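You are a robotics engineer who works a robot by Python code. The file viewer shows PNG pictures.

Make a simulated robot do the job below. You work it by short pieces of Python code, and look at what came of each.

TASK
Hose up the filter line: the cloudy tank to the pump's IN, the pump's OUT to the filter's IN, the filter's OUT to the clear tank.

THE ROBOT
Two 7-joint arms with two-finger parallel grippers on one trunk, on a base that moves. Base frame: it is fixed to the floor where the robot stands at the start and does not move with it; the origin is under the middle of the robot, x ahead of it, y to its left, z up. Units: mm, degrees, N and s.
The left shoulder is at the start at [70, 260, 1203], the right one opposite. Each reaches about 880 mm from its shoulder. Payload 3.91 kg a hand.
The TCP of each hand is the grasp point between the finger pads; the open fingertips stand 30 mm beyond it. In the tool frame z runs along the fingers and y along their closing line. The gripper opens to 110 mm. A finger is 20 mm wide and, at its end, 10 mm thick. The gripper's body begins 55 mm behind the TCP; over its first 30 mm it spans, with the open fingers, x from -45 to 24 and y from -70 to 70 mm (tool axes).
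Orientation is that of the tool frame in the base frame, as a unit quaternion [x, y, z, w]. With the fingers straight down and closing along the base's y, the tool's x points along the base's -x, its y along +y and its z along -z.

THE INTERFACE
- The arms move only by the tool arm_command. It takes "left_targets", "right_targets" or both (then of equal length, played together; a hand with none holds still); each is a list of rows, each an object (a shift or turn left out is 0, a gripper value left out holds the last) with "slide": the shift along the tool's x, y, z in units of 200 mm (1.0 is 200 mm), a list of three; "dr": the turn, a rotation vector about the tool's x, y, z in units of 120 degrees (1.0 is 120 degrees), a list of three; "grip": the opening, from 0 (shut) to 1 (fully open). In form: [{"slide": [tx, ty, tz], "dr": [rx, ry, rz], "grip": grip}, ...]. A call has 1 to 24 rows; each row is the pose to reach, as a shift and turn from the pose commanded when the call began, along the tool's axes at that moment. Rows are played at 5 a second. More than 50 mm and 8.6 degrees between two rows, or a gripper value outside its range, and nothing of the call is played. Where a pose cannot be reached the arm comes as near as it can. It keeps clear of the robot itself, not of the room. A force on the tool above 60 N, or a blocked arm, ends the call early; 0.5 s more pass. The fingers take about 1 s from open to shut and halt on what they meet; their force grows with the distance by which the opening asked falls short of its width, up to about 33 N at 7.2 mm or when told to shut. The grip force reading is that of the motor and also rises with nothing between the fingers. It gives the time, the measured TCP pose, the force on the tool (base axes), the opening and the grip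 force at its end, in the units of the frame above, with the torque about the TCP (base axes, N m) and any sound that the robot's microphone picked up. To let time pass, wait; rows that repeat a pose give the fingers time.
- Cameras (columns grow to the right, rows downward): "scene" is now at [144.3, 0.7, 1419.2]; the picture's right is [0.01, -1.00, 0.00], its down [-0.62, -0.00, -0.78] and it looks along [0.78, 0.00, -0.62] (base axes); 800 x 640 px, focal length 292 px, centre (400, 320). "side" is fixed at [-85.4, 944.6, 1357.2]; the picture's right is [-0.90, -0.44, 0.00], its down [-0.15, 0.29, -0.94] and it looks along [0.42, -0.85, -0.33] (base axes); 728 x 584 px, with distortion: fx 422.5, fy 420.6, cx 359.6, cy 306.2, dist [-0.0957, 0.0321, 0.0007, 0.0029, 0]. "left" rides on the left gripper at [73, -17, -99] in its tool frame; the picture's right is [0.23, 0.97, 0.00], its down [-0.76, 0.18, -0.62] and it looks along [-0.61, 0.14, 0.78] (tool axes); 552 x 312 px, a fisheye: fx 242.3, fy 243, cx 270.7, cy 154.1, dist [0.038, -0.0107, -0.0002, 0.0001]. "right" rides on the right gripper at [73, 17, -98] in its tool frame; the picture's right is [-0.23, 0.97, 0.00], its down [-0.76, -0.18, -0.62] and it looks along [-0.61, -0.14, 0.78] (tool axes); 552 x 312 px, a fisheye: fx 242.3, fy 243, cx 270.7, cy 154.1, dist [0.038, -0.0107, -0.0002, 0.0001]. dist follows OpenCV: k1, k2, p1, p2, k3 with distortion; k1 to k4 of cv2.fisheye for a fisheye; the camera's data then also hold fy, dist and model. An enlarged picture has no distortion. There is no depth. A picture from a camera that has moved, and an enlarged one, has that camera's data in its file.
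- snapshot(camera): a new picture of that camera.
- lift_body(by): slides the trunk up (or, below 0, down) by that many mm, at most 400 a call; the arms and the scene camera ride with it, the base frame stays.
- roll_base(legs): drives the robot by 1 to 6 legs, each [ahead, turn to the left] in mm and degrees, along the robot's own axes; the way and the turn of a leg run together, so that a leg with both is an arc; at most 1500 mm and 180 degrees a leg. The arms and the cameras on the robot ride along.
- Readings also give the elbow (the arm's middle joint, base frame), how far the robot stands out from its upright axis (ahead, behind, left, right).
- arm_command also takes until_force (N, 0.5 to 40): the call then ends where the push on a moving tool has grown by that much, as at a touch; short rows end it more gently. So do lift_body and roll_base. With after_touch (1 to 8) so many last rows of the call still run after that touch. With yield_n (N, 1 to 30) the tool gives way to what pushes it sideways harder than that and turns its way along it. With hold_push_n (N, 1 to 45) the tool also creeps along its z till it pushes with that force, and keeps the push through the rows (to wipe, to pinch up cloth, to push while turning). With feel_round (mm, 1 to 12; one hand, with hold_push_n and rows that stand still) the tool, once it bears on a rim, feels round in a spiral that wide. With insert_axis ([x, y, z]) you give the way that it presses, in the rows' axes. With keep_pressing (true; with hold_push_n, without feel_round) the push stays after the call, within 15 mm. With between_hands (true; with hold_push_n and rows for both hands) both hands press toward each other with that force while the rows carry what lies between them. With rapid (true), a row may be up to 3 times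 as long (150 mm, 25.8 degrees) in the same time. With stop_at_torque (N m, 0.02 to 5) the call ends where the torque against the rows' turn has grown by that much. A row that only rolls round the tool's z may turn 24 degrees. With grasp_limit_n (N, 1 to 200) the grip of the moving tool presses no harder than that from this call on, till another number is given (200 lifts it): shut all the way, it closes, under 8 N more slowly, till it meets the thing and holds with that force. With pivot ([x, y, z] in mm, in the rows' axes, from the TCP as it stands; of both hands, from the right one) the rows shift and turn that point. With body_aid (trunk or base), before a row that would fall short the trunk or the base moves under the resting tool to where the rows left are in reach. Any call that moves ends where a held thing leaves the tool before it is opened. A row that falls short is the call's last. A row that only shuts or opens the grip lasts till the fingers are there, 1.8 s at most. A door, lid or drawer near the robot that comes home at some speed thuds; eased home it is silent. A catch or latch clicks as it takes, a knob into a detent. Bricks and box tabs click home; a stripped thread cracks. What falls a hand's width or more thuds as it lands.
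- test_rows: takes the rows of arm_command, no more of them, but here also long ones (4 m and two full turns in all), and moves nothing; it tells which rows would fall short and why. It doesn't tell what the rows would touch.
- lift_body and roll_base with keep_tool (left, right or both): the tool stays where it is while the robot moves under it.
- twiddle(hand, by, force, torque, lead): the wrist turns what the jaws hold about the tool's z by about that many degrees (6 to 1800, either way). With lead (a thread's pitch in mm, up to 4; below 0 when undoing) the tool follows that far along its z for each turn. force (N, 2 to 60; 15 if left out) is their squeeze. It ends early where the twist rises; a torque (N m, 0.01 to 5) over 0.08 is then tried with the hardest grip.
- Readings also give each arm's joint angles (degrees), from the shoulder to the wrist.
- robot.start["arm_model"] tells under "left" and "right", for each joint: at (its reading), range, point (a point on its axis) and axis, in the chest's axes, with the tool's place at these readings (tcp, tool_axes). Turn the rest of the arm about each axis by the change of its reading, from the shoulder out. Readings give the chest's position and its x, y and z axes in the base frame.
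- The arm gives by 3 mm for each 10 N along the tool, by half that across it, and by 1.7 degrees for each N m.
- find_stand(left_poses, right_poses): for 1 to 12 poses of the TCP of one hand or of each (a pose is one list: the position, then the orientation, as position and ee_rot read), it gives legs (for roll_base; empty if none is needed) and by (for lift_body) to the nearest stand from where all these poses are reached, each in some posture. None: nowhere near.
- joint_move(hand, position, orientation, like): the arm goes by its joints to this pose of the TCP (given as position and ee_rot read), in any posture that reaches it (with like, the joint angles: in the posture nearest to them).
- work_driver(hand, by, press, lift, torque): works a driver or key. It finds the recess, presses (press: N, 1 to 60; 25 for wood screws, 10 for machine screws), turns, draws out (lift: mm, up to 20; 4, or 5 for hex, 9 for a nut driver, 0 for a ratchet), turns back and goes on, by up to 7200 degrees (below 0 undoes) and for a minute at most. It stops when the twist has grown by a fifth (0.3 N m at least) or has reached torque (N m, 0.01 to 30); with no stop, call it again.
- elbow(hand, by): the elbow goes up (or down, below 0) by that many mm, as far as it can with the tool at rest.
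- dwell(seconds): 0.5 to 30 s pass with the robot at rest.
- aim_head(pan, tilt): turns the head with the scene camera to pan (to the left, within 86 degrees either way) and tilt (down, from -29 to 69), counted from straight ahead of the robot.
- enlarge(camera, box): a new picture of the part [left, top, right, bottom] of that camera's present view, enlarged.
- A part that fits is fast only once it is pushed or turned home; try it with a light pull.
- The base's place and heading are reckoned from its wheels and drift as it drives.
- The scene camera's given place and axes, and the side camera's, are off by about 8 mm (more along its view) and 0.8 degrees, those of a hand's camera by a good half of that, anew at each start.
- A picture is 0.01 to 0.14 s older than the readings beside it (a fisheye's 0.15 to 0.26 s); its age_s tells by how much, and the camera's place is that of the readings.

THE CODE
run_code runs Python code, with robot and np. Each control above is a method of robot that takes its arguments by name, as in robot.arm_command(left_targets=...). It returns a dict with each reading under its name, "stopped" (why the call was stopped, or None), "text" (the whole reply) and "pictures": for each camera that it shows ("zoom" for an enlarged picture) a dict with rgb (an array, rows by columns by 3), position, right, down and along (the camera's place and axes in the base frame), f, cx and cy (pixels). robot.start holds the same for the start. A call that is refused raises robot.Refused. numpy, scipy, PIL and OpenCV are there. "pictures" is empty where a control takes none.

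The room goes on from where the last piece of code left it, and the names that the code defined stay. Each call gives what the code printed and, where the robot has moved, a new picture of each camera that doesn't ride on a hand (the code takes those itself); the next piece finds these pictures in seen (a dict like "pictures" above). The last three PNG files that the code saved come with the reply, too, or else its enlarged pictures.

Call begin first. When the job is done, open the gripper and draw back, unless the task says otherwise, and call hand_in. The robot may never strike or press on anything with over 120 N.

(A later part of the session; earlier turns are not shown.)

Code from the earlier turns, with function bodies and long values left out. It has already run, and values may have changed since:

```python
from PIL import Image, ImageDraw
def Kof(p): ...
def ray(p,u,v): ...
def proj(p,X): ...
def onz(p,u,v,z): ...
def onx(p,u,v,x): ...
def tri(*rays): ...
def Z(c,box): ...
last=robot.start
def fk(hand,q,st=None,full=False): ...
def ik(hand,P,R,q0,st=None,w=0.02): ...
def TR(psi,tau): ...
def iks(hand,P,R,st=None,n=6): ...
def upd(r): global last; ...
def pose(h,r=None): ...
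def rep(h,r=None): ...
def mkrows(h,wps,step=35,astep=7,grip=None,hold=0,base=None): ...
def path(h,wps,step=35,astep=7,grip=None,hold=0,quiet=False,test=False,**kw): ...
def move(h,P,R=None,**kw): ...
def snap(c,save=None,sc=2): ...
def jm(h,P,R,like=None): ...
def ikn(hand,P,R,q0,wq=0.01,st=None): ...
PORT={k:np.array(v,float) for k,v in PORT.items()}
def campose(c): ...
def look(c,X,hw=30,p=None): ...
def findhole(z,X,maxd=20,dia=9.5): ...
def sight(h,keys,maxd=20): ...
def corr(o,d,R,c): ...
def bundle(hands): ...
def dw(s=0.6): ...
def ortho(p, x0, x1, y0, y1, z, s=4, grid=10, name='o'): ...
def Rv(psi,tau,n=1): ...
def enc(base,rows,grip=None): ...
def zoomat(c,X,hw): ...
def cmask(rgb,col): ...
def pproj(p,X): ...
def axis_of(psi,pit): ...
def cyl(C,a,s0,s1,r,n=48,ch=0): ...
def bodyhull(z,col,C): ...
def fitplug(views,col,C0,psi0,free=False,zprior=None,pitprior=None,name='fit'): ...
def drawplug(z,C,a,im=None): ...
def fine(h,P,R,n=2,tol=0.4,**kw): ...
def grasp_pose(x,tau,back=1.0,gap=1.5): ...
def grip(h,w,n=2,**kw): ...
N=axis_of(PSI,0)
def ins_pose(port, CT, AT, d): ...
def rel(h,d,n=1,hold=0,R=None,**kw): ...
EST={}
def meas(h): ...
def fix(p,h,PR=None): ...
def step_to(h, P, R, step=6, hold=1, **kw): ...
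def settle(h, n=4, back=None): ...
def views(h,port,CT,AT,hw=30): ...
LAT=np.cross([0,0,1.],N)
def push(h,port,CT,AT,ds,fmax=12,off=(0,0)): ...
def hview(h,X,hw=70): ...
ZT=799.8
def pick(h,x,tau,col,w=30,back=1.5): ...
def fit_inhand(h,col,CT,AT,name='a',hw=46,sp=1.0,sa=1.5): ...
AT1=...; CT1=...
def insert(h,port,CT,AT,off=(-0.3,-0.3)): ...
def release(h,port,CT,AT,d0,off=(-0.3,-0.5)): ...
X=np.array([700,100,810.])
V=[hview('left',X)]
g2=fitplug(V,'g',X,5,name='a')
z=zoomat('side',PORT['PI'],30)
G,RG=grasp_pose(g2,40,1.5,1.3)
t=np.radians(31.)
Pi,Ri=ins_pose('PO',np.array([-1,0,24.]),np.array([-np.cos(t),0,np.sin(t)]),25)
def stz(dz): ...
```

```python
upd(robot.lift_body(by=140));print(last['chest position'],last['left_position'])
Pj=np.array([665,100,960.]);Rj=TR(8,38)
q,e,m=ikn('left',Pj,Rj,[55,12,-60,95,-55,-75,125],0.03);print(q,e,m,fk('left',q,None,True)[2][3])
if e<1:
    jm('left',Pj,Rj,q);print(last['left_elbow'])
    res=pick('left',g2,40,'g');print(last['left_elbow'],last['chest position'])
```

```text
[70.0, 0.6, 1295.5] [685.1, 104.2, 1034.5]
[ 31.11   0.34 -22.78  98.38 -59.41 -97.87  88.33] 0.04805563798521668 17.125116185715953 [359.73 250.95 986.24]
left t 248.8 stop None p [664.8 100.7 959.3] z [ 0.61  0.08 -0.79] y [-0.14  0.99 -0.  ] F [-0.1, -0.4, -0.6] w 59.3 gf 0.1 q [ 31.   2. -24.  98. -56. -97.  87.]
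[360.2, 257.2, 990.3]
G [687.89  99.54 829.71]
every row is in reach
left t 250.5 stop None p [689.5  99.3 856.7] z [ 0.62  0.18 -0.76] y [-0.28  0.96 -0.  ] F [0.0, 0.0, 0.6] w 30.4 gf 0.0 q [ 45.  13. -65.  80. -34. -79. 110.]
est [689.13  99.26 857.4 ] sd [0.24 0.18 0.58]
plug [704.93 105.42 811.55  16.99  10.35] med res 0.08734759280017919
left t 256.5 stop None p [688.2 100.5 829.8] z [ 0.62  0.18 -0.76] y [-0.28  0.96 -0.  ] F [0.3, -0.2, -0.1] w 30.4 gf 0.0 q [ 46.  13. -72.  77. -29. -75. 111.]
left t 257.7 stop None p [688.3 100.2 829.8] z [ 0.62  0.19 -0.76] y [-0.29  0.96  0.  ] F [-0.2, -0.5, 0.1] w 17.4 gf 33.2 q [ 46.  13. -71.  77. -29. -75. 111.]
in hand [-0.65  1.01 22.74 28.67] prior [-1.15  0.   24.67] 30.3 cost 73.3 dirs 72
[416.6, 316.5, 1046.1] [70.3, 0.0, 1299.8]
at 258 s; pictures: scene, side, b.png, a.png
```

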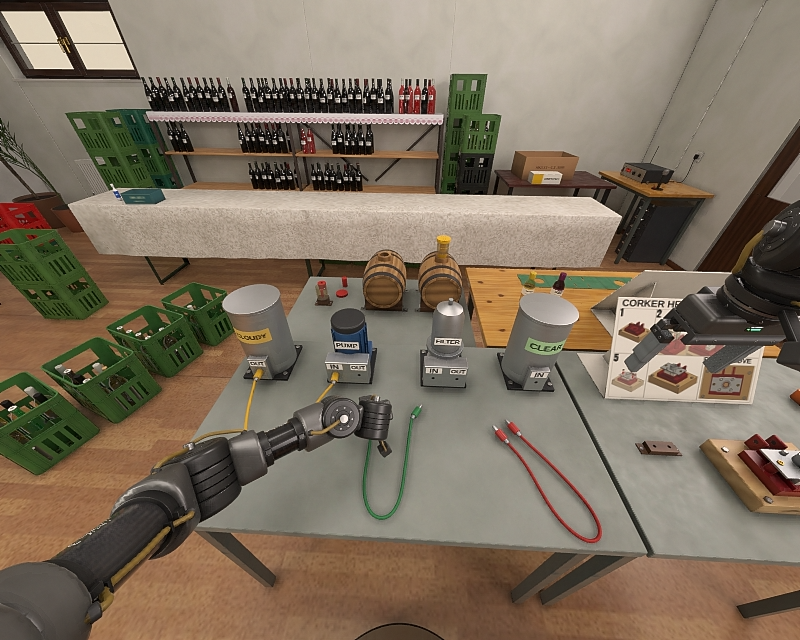

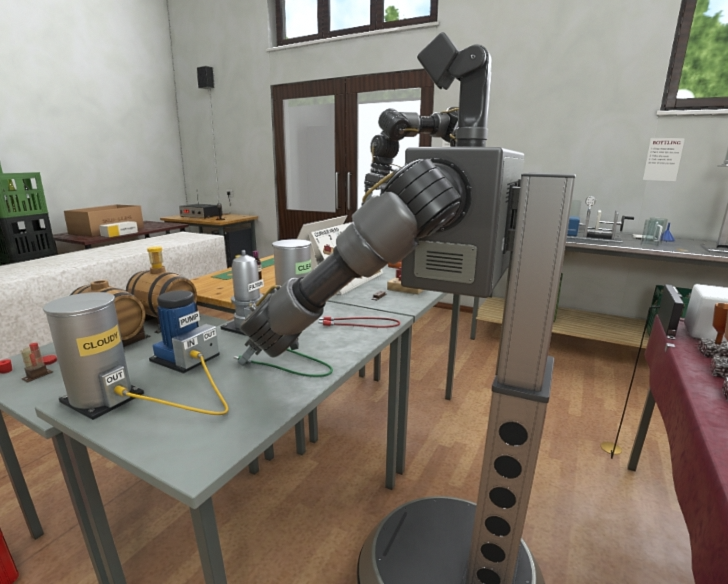

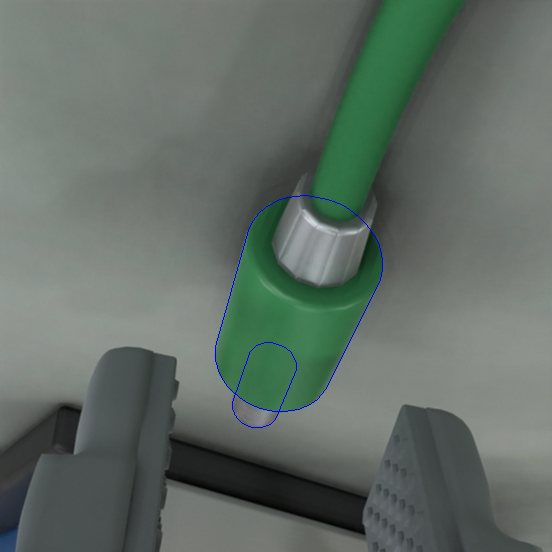

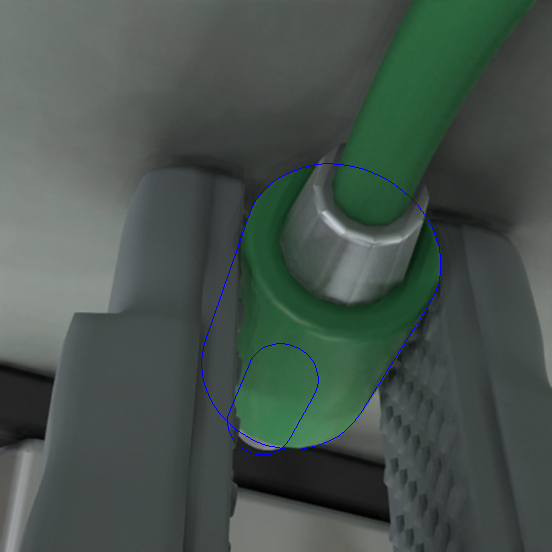

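```python
t=np.radians(30.);CT=np.array([-0.9,0,23.7]);AT=np.array([-np.cos(t),0,np.sin(t)])
def carry(h,port,col,CT,AT,mid=[]):
    P,R=EST.pop(h);Pi,Ri=ins_pose(port,CT,AT,-22)
    wps=[(P+[0,0,35],R)]+mid+[(Pi+[-12,0,6],Ri),(Pi,Ri)]
    r=path(h,wps+[ins_pose(port,CT,AT,27)],test=True)
    if 'every row' not in r['text']: EST[h]=(P,R);return None
    path(h,wps,step=12,astep=4);settle(h,4,-N)
    c,a=fit_inhand(h,col,CT,AT)
    step_to(h,*ins_pose(port,c,a,-12));dw();views(h,port,c,a)
    return c,a
CT1,AT1=carry('left','PO','g',CT,AT)
```

```text
every row is in reach
left t 261.0 stop None p [735.5 134.3 870.3] z [ 0.5  -0.02 -0.87] y [ 0.04  1.   -0.  ] F [-0.8, -0.8, -0.3] w 17.4 gf 32.9 q [ 48.  14. -49.  70. -53. -60.  94.]
est [736.38 134.78 870.01] sd [0.56 0.57 0.5 ]
in hand [-0.26  0.83 22.28 30.25] prior [-0.9  0.  23.7] 30.0 cost 67.5 dirs 72
tip depth -12.0 lateral -0.0 up 0.0
at 268 s; pictures: scene, side, a.png, v.png
```

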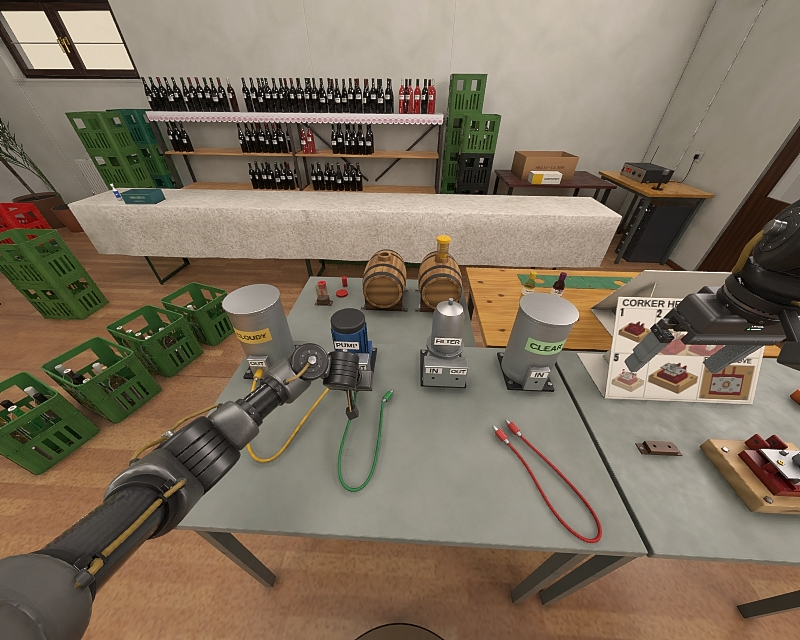

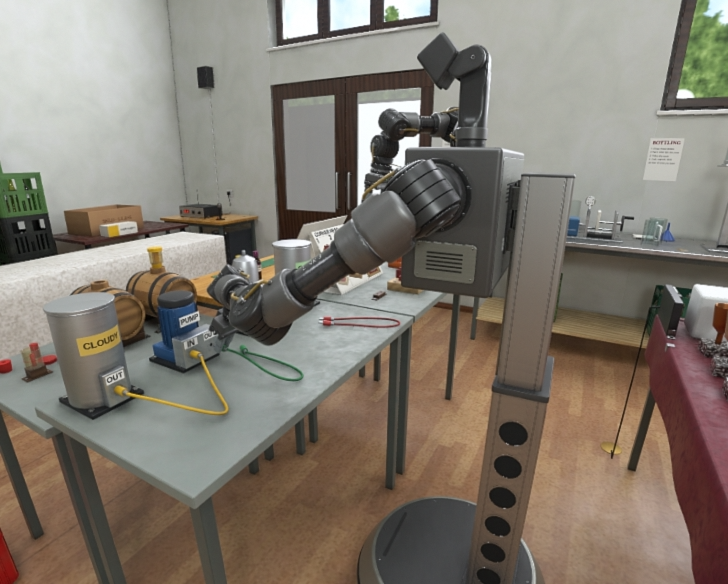

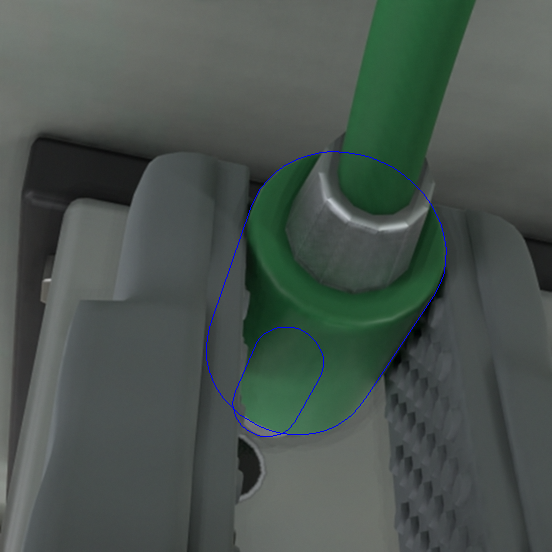

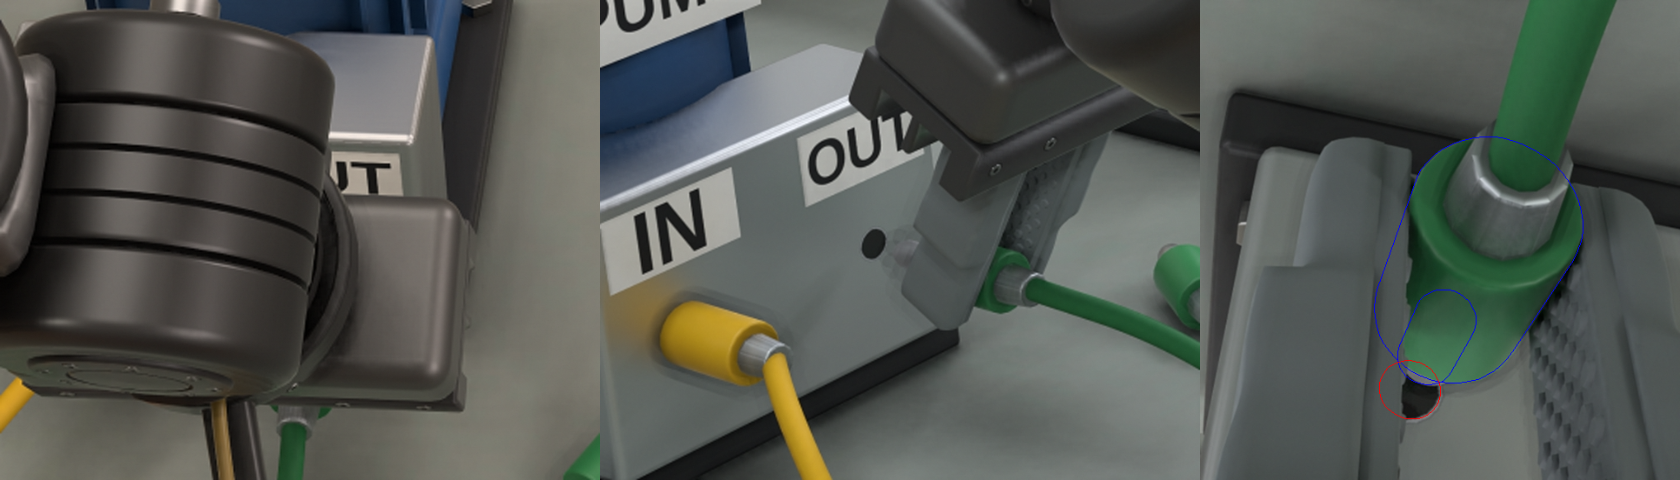

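```python
insert('left','PO',CT1,AT1)
views('left','PO',CT1,AT1)
```

```text
cmd -3.0 meas d -4.0 lat -0.1 up 0.2  F ax -0.0 lat -0.2 z 0.0 [0.02, 0.01, 0.02] 17.4 None []
cmd 0.0 meas d 0.3 lat -1.0 up 0.3  F ax 0.1 lat 0.0 z -0.4 [0.0, 0.0, 0.02] 17.4 None []
cmd 2.0 meas d 1.2 lat -0.4 up 0.3  F ax 0.1 lat 0.0 z -0.5 [0.01, -0.03, 0.01] 17.4 None []
cmd 4.0 meas d 3.0 lat -0.8 up -0.4  F ax -1.0 lat -1.2 z -1.3 [0.0, 0.09, -0.06] 17.4 None []
cmd 6.0 meas d 4.8 lat -1.0 up -0.7  F ax -3.2 lat -2.3 z -0.3 [-0.01, 0.05, -0.1] 17.4 None []
cmd 8.0 meas d 5.6 lat -1.5 up 0.2  F ax -4.6 lat -2.0 z 0.2 [-0.03, 0.08, -0.1] 17.4 None []
cmd 10.0 meas d 8.4 lat -1.3 up -0.8  F ax -3.3 lat -2.2 z -0.2 [-0.03, 0.04, -0.11] 17.4 None []
cmd 12.0 meas d 9.7 lat -1.3 up -1.1  F ax -4.6 lat -1.6 z 0.3 [-0.05, 0.01, -0.08] 17.4 None []
cmd 14.0 meas d 9.9 lat -0.9 up -0.2  F ax -7.0 lat -1.2 z -0.7 [-0.04, 0.17, -0.05] 17.4 None []
cmd 16.0 meas d 11.2 lat -0.1 up -0.5  F ax -9.4 lat -1.8 z 0.0 [-0.02, 0.18, -0.08] 17.4 None []
cmd 17.5 meas d 12.1 lat -1.7 up -0.4  F ax -11.8 lat -2.4 z 0.3 [-0.06, 0.22, -0.07] 17.4 None []
cmd 19.0 meas d 14.0 lat -0.9 up -0.3  F ax -9.2 lat -2.7 z 0.0 [-0.05, 0.2, -0.09] 17.4 None []
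cmd 20.5 meas d 15.7 lat -1.0 up -0.1  F ax -9.9 lat -2.7 z -0.3 [-0.03, 0.16, -0.13] 17.4 None ['heard: snap']
cmd 22.0 meas d 16.1 lat -1.5 up -0.1  F ax -12.4 lat -2.2 z -0.3 [-0.04, 0.23, -0.11] 17.4 None []
cmd 23.5 meas d 15.8 lat -1.2 up -0.9  F ax -17.0 lat -1.1 z 0.8 [0.0, 0.31, -0.03] 17.4 None []
tip depth 23.5 lateral -0.3 up -0.3
at 283 s; pictures: scene, side, v.png
```

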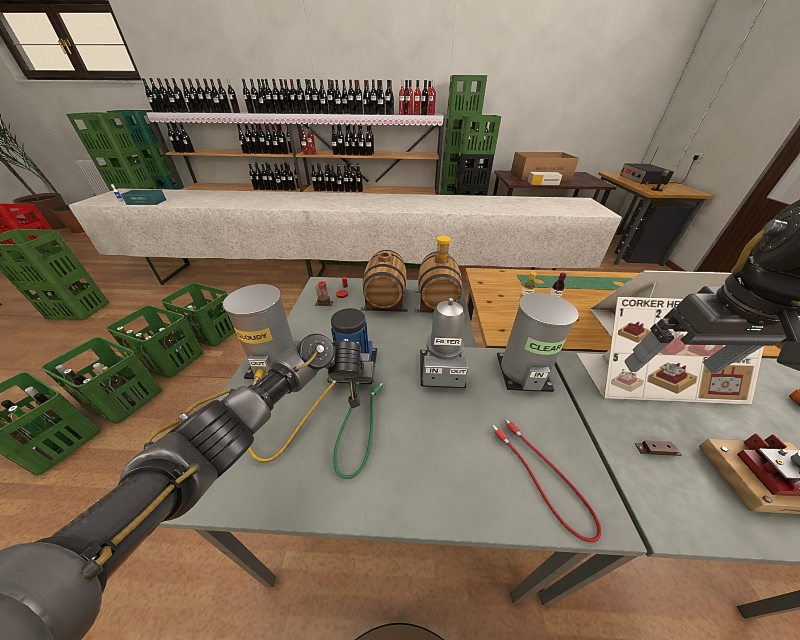

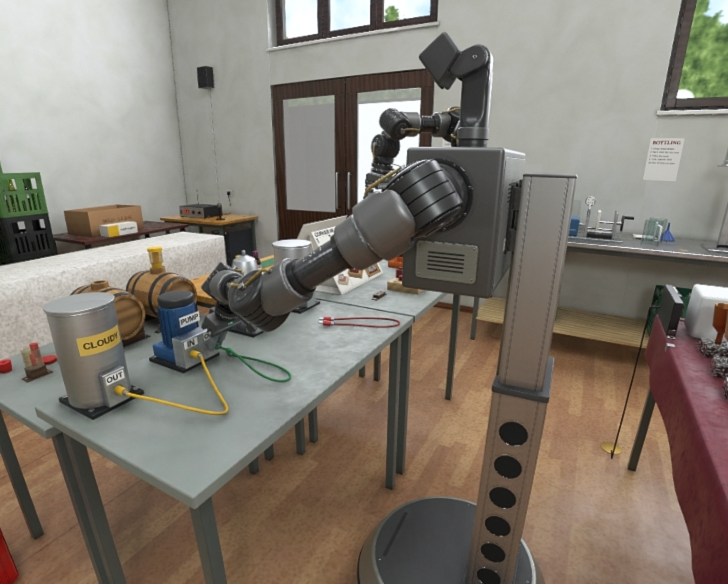

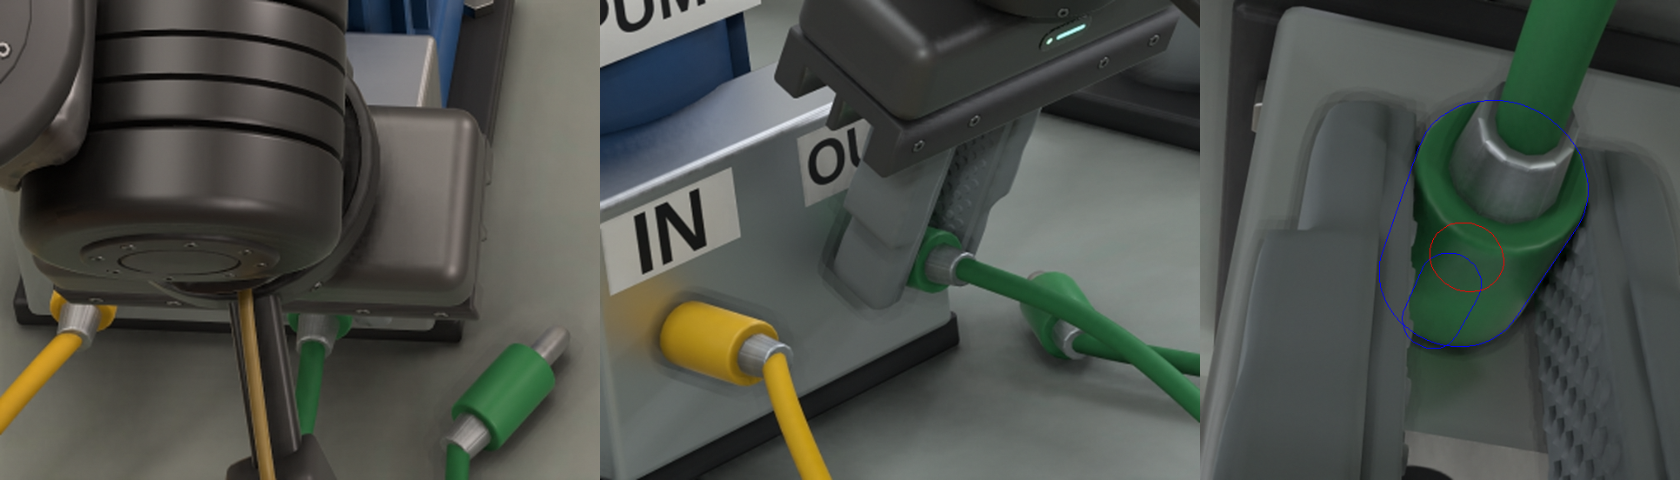

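```python
release('left','PO',CT1,AT1,15.8,off=(-0.9,-0.4))
X=np.array([770,65,810.])
move('left',[720,70,915],TR(-5,15),grip=60)
V=[hview('left',X)]
p=fix(snap('left'),'left');ortho(p,620,840,-60,220,807,s=3.5,grid=20,name='o')
g1=fitplug(V,'g',X,-40,zprior=809.2,pitprior=0,name='a')
```

```text
cmd 18.8 meas d 15.8 lat -1.2 up -0.8  F ax -6.4 lat -0.1 z -0.3 [-0.02, 0.2, -0.07] 17.4 None []
cmd 15.8 meas d 16.5 lat -1.0 up -1.4  F ax 1.5 lat -0.0 z -0.1 [-0.01, -0.01, -0.02] 17.4 None []
cmd 14.6 meas d 15.9 lat -1.5 up -0.4  F ax 4.9 lat -0.1 z 1.0 [0.0, -0.09, -0.01] 17.4 None []
cmd 13.6 meas d 16.1 lat -1.4 up -1.2  F ax 7.2 lat -0.1 z 1.0 [0.0, -0.13, -0.01] 17.4 None []
cmd 15.8 meas d 15.7 lat -1.3 up -0.2  F ax 3.0 lat -0.0 z 0.9 [0.02, -0.13, 0.0] 17.4 None []
left t 288.8 stop None p [772.5 131.4 869. ] z [ 0.5  -0.01 -0.86] y [0.04 1.   0.01] F [-0.3, 0.2, 0.4] w 31.7 gf 0.1 q [ 52.  11. -51.  59. -46. -55.  87.]
left t 290.3 stop None p [744.7 133.9 907.6] z [ 0.5  -0.02 -0.87] y [ 0.03  1.   -0.  ] F [-0.3, -0.3, 0.2] w 31.7 gf 0.1 q [ 50.  13. -43.  71. -62. -63.  98.]
left t 291.4 stop None p [718.8  68.7 916. ] z [ 0.26 -0.02 -0.97] y [0.09 1.   0.01] F [0.4, 0.1, -0.4] w 59.7 gf 0.1 q [ 58.  -1. -35.  50. -82. -67. 105.]
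plug [777.84  82.01 809.19 -33.04  -0.05] med res 0.07364224341749699
at 292 s; pictures: scene, side, o.png, a.png
```

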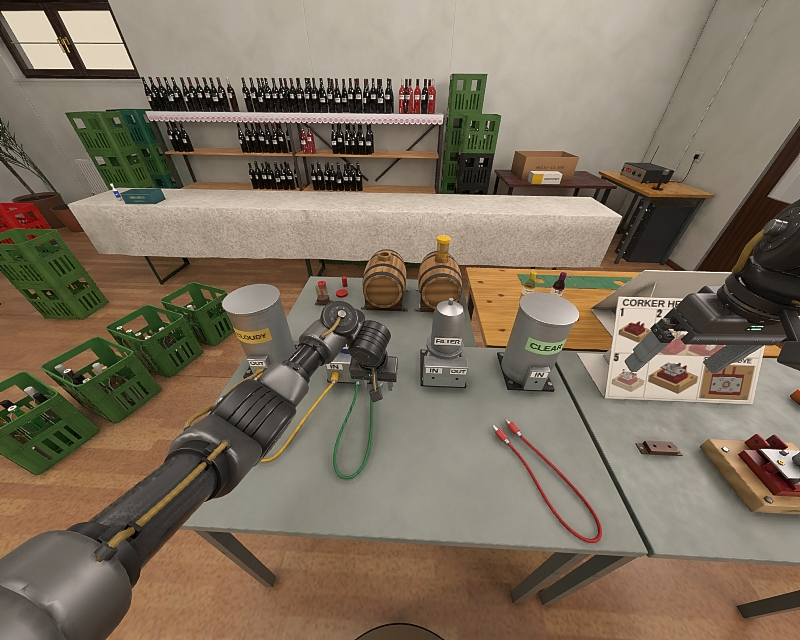

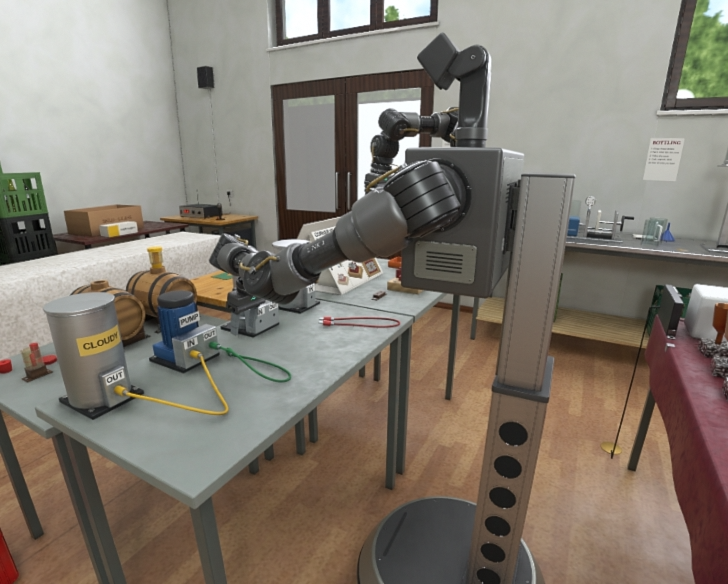

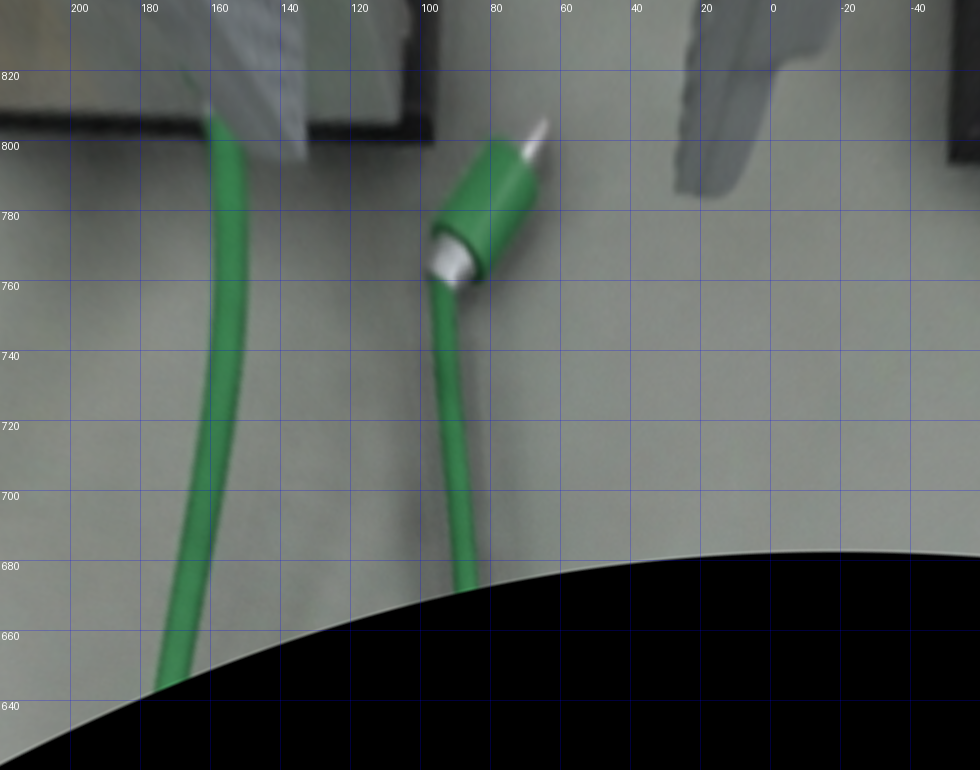

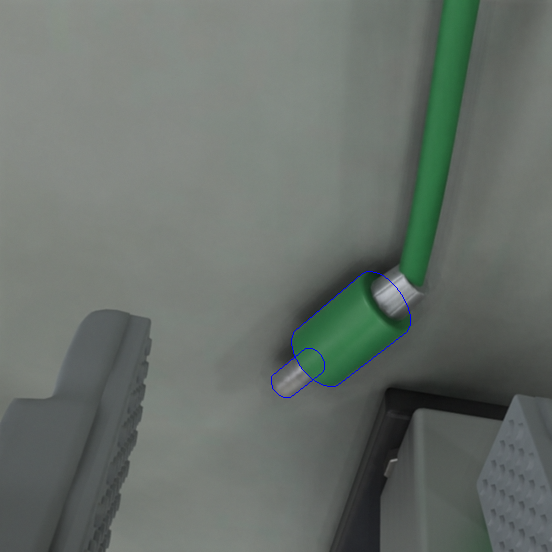

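```python
RG=TR(2,22);G=np.array([728,92.5,ZT+31.5+1.0])
wps=[(G+[0,0,40],RG),(G,RG),(G+[-25,-10,6],RG),([665,20,838],TR(-8,22)),([665,-10,838],TR(-10,22))]
r=path('left',wps,test=True)
if 'every row' in r['text']:
    path('left',wps[:1],grip=20,hold=3);settle('left',2,np.array([0,0,1.]))
    step_to('left',G+[0,0,20],RG);r=step_to('left',G,RG,step=4,until_force=4);rep('left')
    dw();snap('left','a')
    grip('left',3,3);dw();snap('left','b')
```

```text
every row is in reach
left t 293.5 stop None p [729.6  95.6 872. ] z [ 0.38  0.01 -0.93] y [-0.04  1.   -0.  ] F [0.1, 0.2, 0.6] w 20.5 gf 0.1 q [ 51.   5. -43.  59. -63. -65. 100.]
est [729.37  93.67 872.18] sd [0.48 0.65 0.49]
left t 299.4 stop None p [728.1  91.7 831. ] z [ 0.37  0.02 -0.93] y [-0.04  1.    0.01] F [-0.2, 0.5, 0.4] w 20.5 gf 0.1 q [ 50.   5. -48.  54. -53. -61.  94.]
left t 301.3 stop None p [728.   90.7 832.5] z [ 0.37  0.02 -0.93] y [-0.04  1.    0.01] F [-0.3, 0.9, 0.9] w 6.4 gf 16.6 q [ 50.   5. -48.  54. -53. -61.  94.]
at 302 s; pictures: scene, side, a.png, b.png
```

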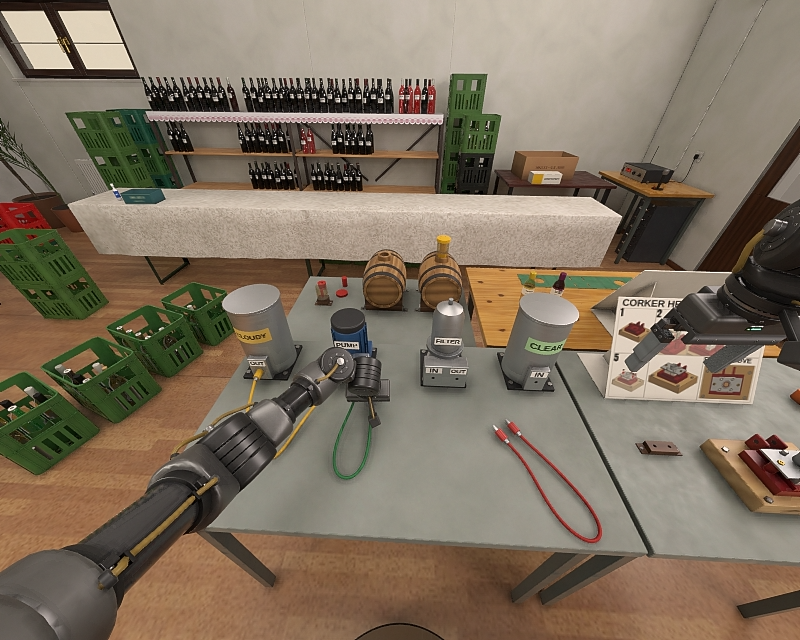

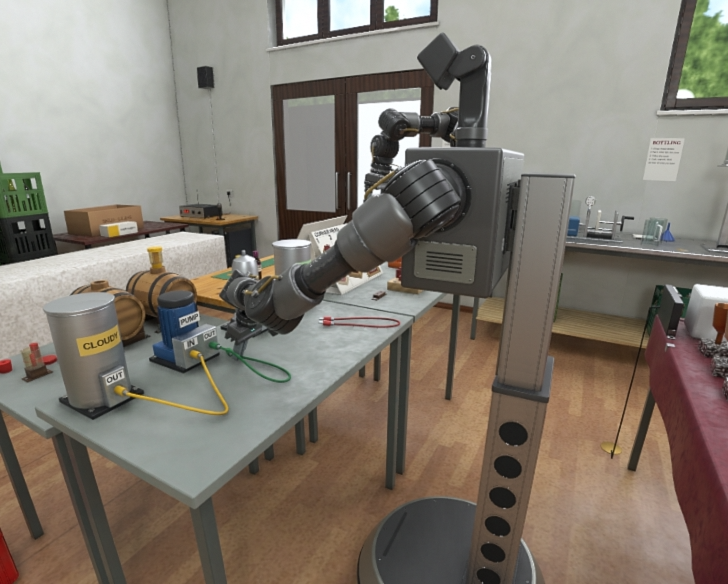

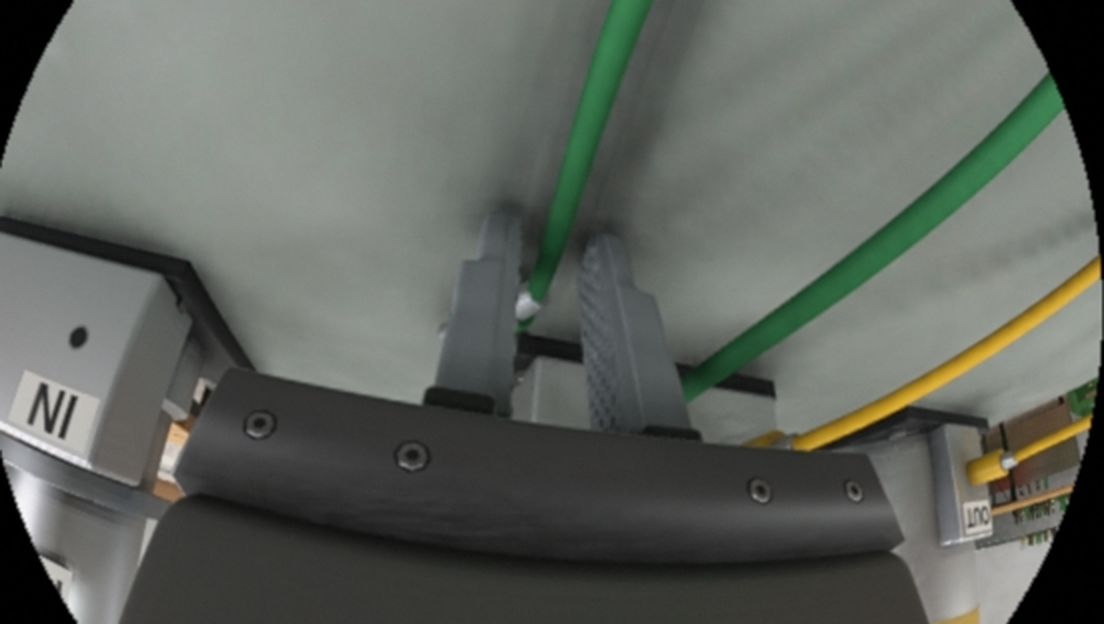

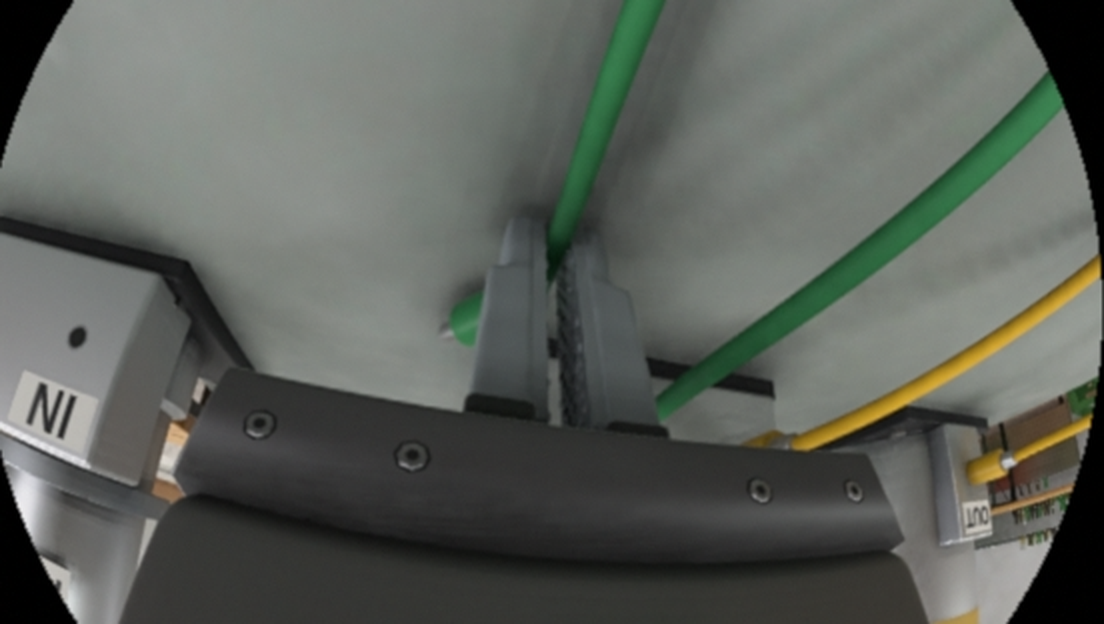

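```python
EST.pop('left')
wps=[([712,85,834],RG),([705,10,834],TR(-12,22)),([660,0,833],TR(-15,22))]
path('left',wps,step=8,astep=4);dw();snap('left','b')
grip('left',24,2);P,R=pose('left');move('left',P+[0,0,70],R,step=12)
X=np.array([712,-10,810.])
move('left',[690,5,900],TR(-15,22),grip=60)
V=[hview('left',X)];Image.fromarray(V[0]['rgb']).save('a.png')
```

```text
left t 306.2 stop None p [659.4   0.5 832.9] z [ 0.37 -0.1  -0.92] y [ 0.26  0.97 -0.01] F [1.2, -0.7, 0.3] w 6.4 gf 15.9 q [ 46.   2. -53.  66. -59. -62.  94.]
left t 307.6 stop None p [659.6   0.3 832.6] z [ 0.37 -0.1  -0.92] y [ 0.26  0.97 -0.  ] F [-0.2, -0.2, 0.7] w 24.4 gf 0.0 q [ 46.   2. -53.  66. -59. -62.  94.]
left t 309.3 stop None p [659.3   0.7 903.1] z [ 0.37 -0.1  -0.92] y [ 0.26  0.97 -0.01] F [-0.4, -0.4, 0.2] w 24.4 gf 0.0 q [ 50.  -1. -45.  70. -84. -67. 112.]
left t 310.5 stop None p [690.1   3.8 900. ] z [ 0.36 -0.1  -0.93] y [0.27 0.96 0.  ] F [-0.5, -0.1, 0.4] w 60.3 gf 0.1 q [ 53.  -1. -46.  62. -74. -63. 102.]
at 311 s; pictures: scene, side, b.png, a.png
```

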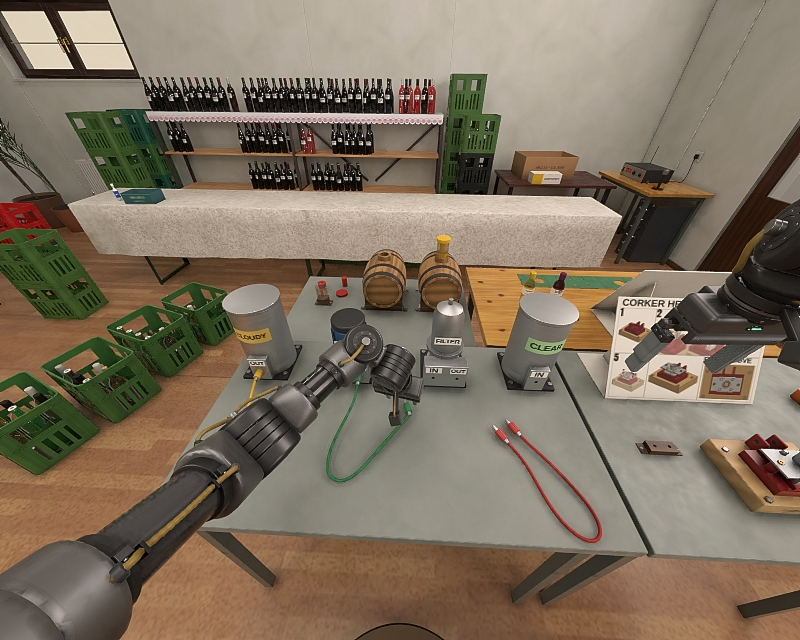

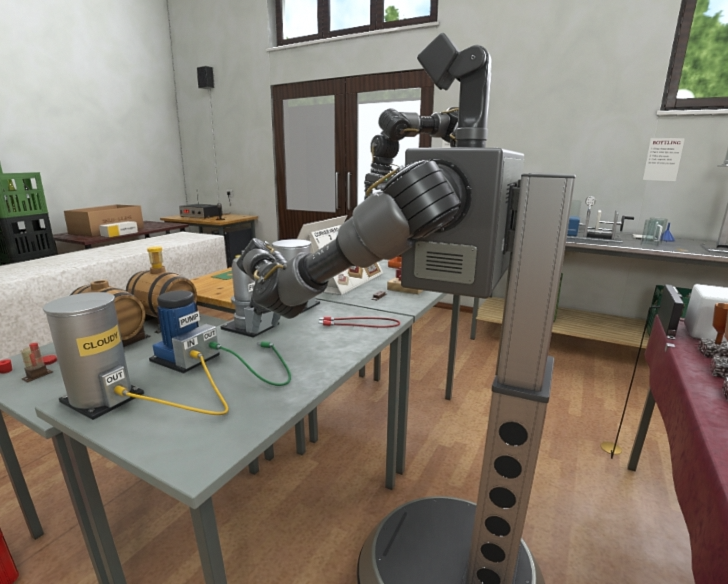

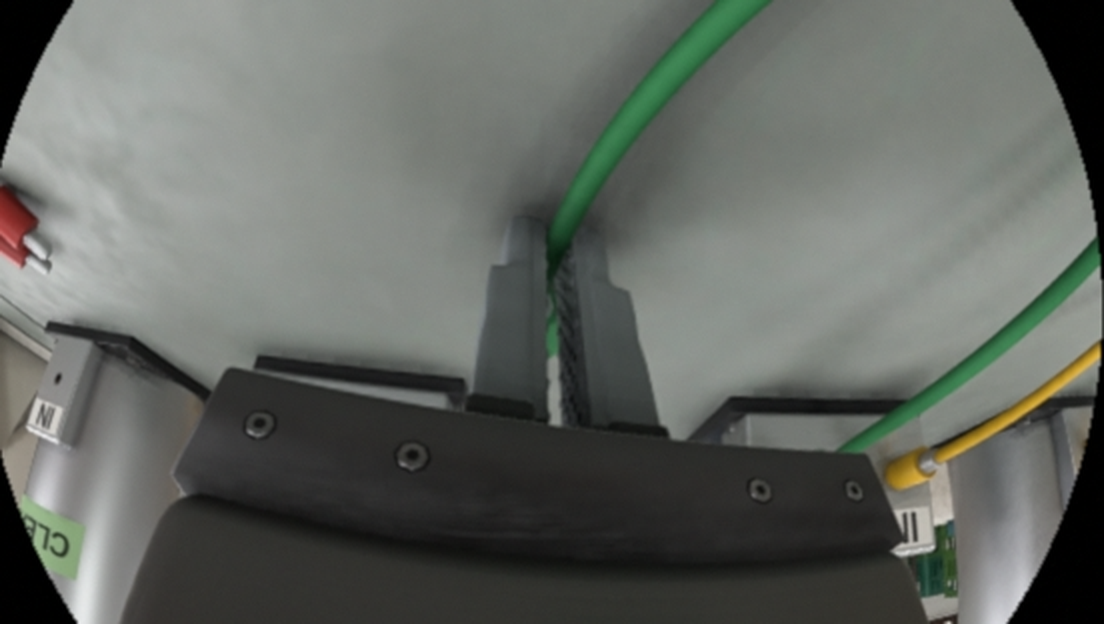

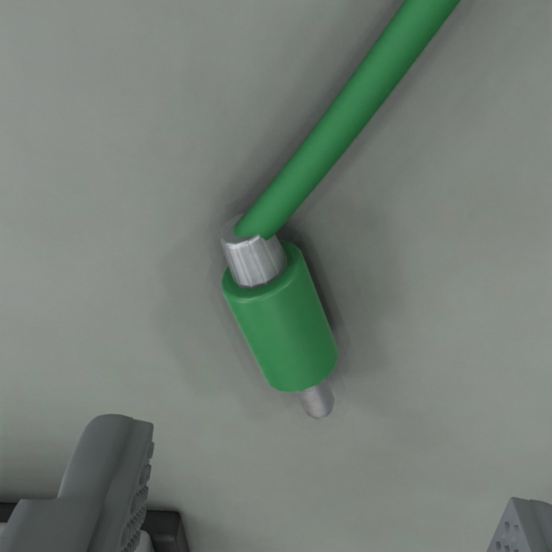

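```python
move('left',[705,0,895],TR(-50,25))
V.append(hview('left',X))
g1=fitplug(V,'g',X,25,name='a')
G,RG=grasp_pose(g1,33,1.5,1.3)
t=np.radians(33.);Pi,Ri=ins_pose('FI',np.array([-1,0,25.]),np.array([-np.cos(t),0,np.sin(t)]),27)
path('left',[(G+[0,0,50],RG),(G,RG),(G+[0,0,35],RG),(Pi-N*50,Ri),(Pi,Ri)],test=True)
```

```text
left t 312.6 stop None p [706.4   1.1 894.5] z [ 0.27 -0.32 -0.91] y [0.76 0.64 0.  ] F [0.4, 0.6, -0.2] w 60.3 gf 0.1 q [ 57.   4. -52.  58. -67. -40.  65.]
plug [714.55 -12.43 809.68  13.73  -1.66] med res 0.10124224872176298
left hand would fall short: row 18 (row 18: the arm would meet the robot's body; short by 5.0 mm and 0.0 degrees; the last pose is in reach with the trunk moved by -50.0 mm; with body_aid the robot looks for a place from which the rows are in reach)
at 313 s; pictures: scene, side, a.png
```

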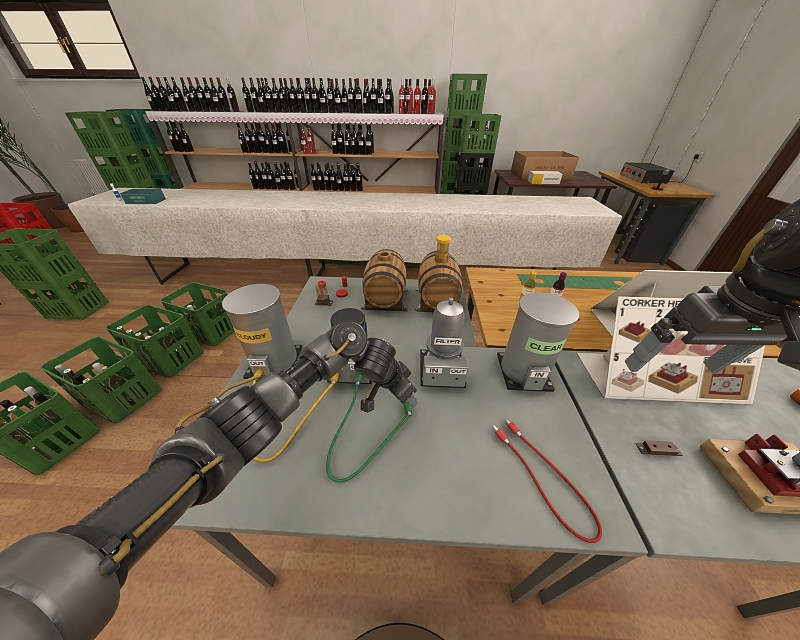

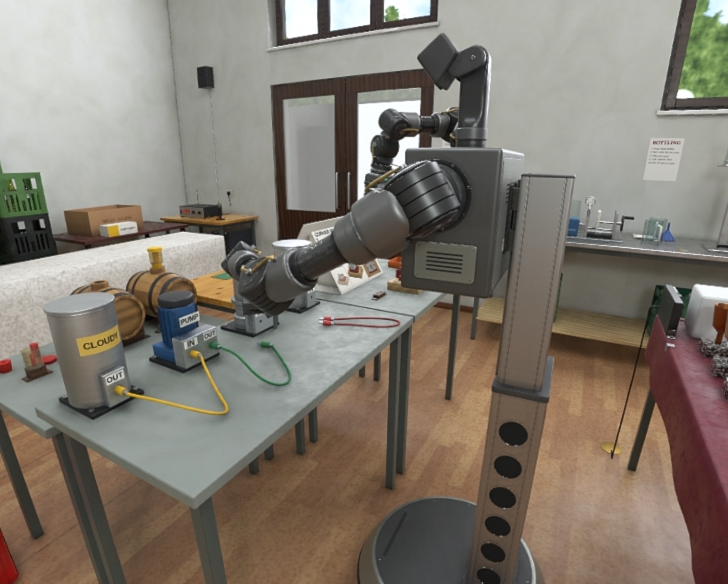

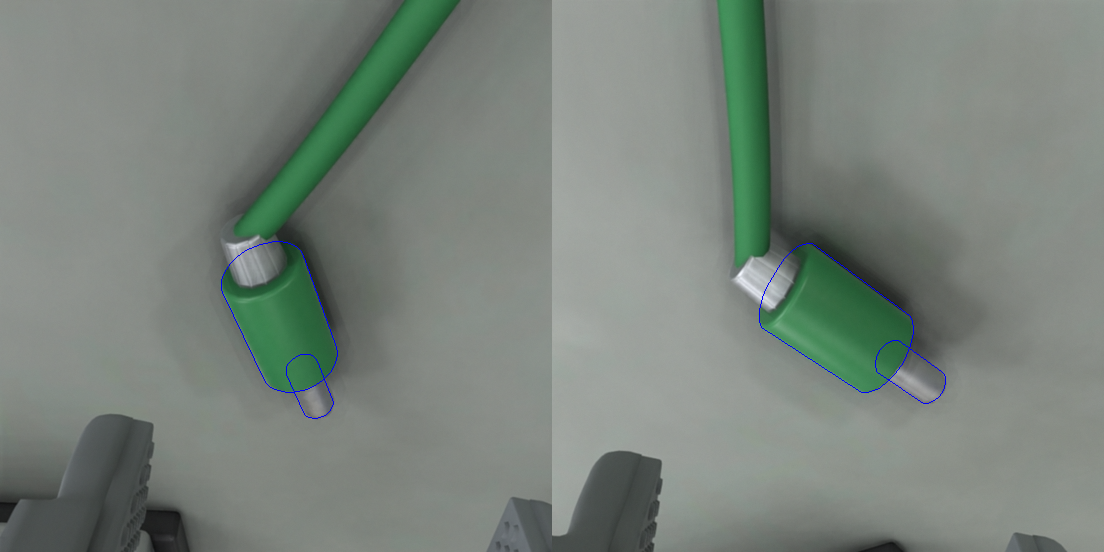

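```python
wps=[([690,60,980],TR(-20,30)),([620,300,1080],TR(-10,40)),([560,480,1130],TR(0,45))]
r=path('left',wps,test=True)
if 'every row' in r['text']: path('left',wps)
print(last['left_elbow'])
upd(robot.lift_body(by=-70));print(last['chest position'],last['left_elbow'],last['right_position'])
for P,psi,tau in [([775,-87,870],-2,33),([700,-15,831],14,33),([620,-265,831],30,38),([770,-390,870],-2,33)]:
    for q0 in([90,40,-100,90,-55,-20,130],[60,25,-60,85,-55,-55,100]):
        q,e,m=ikn('right',np.array(P,float),TR(psi,tau),q0,0.02);print(P,q.round(),round(e,1),round(m),fk('right',q,None,True)[2][3].round())
```

```text
every row is in reach
left t 317.8 stop None p [ 560.2  480.1 1131.9] z [ 0.7  -0.   -0.71] y [0.01 1.   0.  ] F [0.4, 0.1, -0.3] w 60.3 gf 0.1 q [ 80.  86. -74. 127. -60. -24. 123.]
[195.7, 634.4, 1304.2]
[69.6, 1.1, 1233.0] [191.0, 639.6, 1234.9] [520.1, -399.3, 1150.5]
[775, -87, 870] [ 80.   8. -99.  63. -56. -31. 141.] 0.0 28 [ 512. -279. 1160.]
[775, -87, 870] [ 60.   8. -55.  62. -58. -60. 107.] 0.0 26 [ 475. -284. 1057.]
[700, -15, 831] [  76.    7. -102.   76.  -50.  -36.  136.] 0.0 30 [ 505. -274. 1132.]
[700, -15, 831] [ 54.   8. -63.  75. -57. -58. 104.] 0.0 27 [ 454. -282. 1022.]
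[620, -265, 831] [  72.   52. -106.  107.  -23.  -28.   95.] 0.0 37 [ 378. -541. 1145.]
[620, -265, 831] [ 43.  51. -61. 106. -43. -33.  83.] 0.0 38 [ 326. -536. 1052.]
[770, -390, 870] [  81.   43. -104.   73.  -41.  -18.  118.] 0.0 43 [ 434. -493. 1180.]
[770, -390, 870] [ 58.  41. -54.  69. -56. -35.  94.] 0.0 28 [ 406. -486. 1086.]
at 319 s; pictures: scene, side
```

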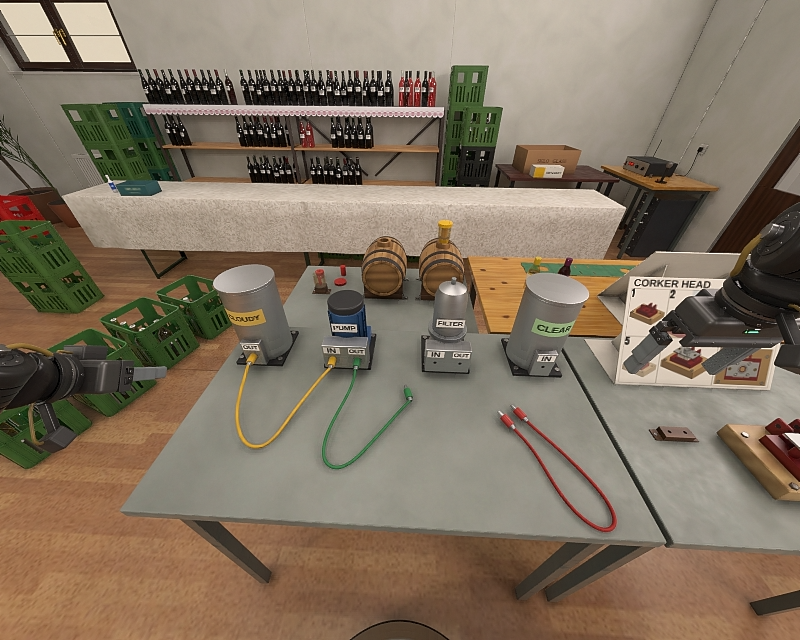

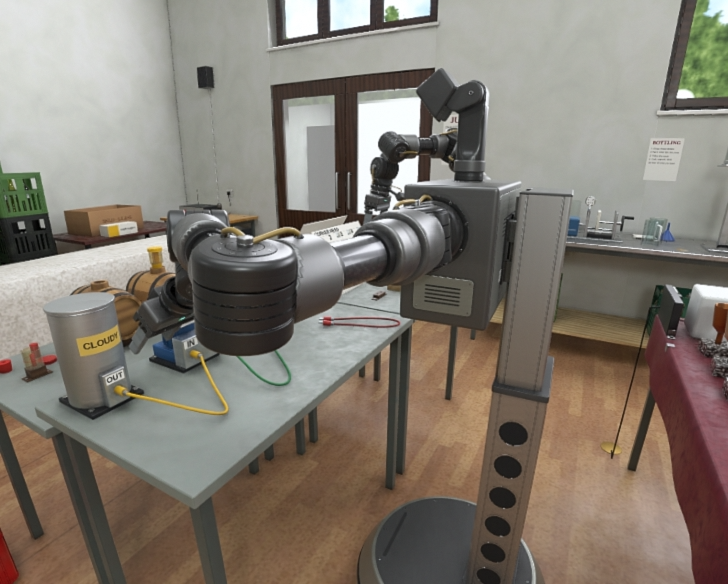

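```python
S=seen['scene'];Kc=onx(S,547,367,781);Fc=onx(S,458,364,789);print(Kc,Fc,PORT['FO'])
PORT['FO']=PORT['FI']-LAT*70
PORT['K']=np.array([781,Kc[1]-Fc[1]+PORT['FO'][1],850.4]);print(PORT['K'])
ks=['FI','FO','K']
poses=[([620,-370,960],5,25),([680,-400,900],0,30),([700,-385,875],0,35),([680,-440,900],30,30),([680,-300,930],-15,20),([690,-280,900],45,30),([690,-160,900],0,30),([720,-150,875],0,35),([690,-120,960],5,10),([670,-200,920],35,20),([715,-90,880],0,35),([690,-60,900],10,25)]
for P,psi,tau in poses:
    r=move('right',P,TR(psi,tau),test=True)
    if 'every row' not in r['text']: continue
    r=move('right',P,TR(psi,tau),hold=1,quiet=True);dw(.8);sight('right',ks,25)
rep('right');print(last['right_elbow'])
```

```text
[ 781.   -413.56  829.71] [ 789.   -161.89  831.85] [ 788.12 -157.69  851.35]
[ 781.   -409.79  850.4 ]
every row is in reach
[('FI', np.float64(6.7), np.float64(10.7)), ('FO', np.float64(4.8), np.float64(10.0)), ('K', None)]
every row is in reach
[('FI', np.float64(14.5), np.float64(11.7)), ('FO', np.float64(10.1), np.float64(10.9)), ('K', np.float64(24.7), np.float64(9.0))]
every row is in reach
[('FO', np.float64(12.8), np.float64(10.8)), ('K', np.float64(23.5), np.float64(8.9))]
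every row is in reach
[('FI', np.float64(5.6), np.float64(9.3)), ('FO', None), ('K', None)]
every row is in reach
[('FI', np.float64(12.1), np.float64(13.3)), ('FO', np.float64(7.3), np.float64(11.3)), ('K', np.float64(24.3), np.float64(9.1))]
every row is in reach
[('FI', np.float64(4.2), np.float64(9.1)), ('FO', np.float64(5.6), np.float64(8.8)), ('K', None)]
every row is in reach
[('FI', np.float64(3.5), np.float64(9.4)), ('FO', np.float64(4.2), np.float64(8.9)), ('K', np.float64(22.4), np.float64(10.0))]
every row is in reach
[('FI', np.float64(4.9), np.float64(9.2)), ('FO', np.float64(5.9), np.float64(8.7)), ('K', None)]
every row is in reach
[('FI', np.float64(4.3), np.float64(9.0)), ('FO', np.float64(6.4), np.float64(9.0)), ('K', np.float64(20.3), np.float64(7.8))]
every row is in reach
[('FI', np.float64(4.0), np.float64(9.0)), ('FO', np.float64(6.0), np.float64(8.8)), ('K', None)]
every row is in reach
[('FI', np.float64(4.6), np.float64(8.9)), ('FO', np.float64(6.8), np.float64(9.0)), ('K', None)]
every row is in reach
[('FI', np.float64(5.5), np.float64(8.9)), ('FO', None)]
right t 348.2 stop None p [691.1 -59.3 899.9] z [ 0.42  0.07 -0.9 ] y [-0.17  0.98 -0.  ] F [-0.1, 0.5, 0.5] w 110.1 gf 0.0 q [  86.   10. -103.   83.  -64.  -25.  150.]
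[516.7, -298.3, 1208.2]
at 348 s; pictures: scene, side, 741_zoom.png, 746_zoom.png, 747_zoom.png
```

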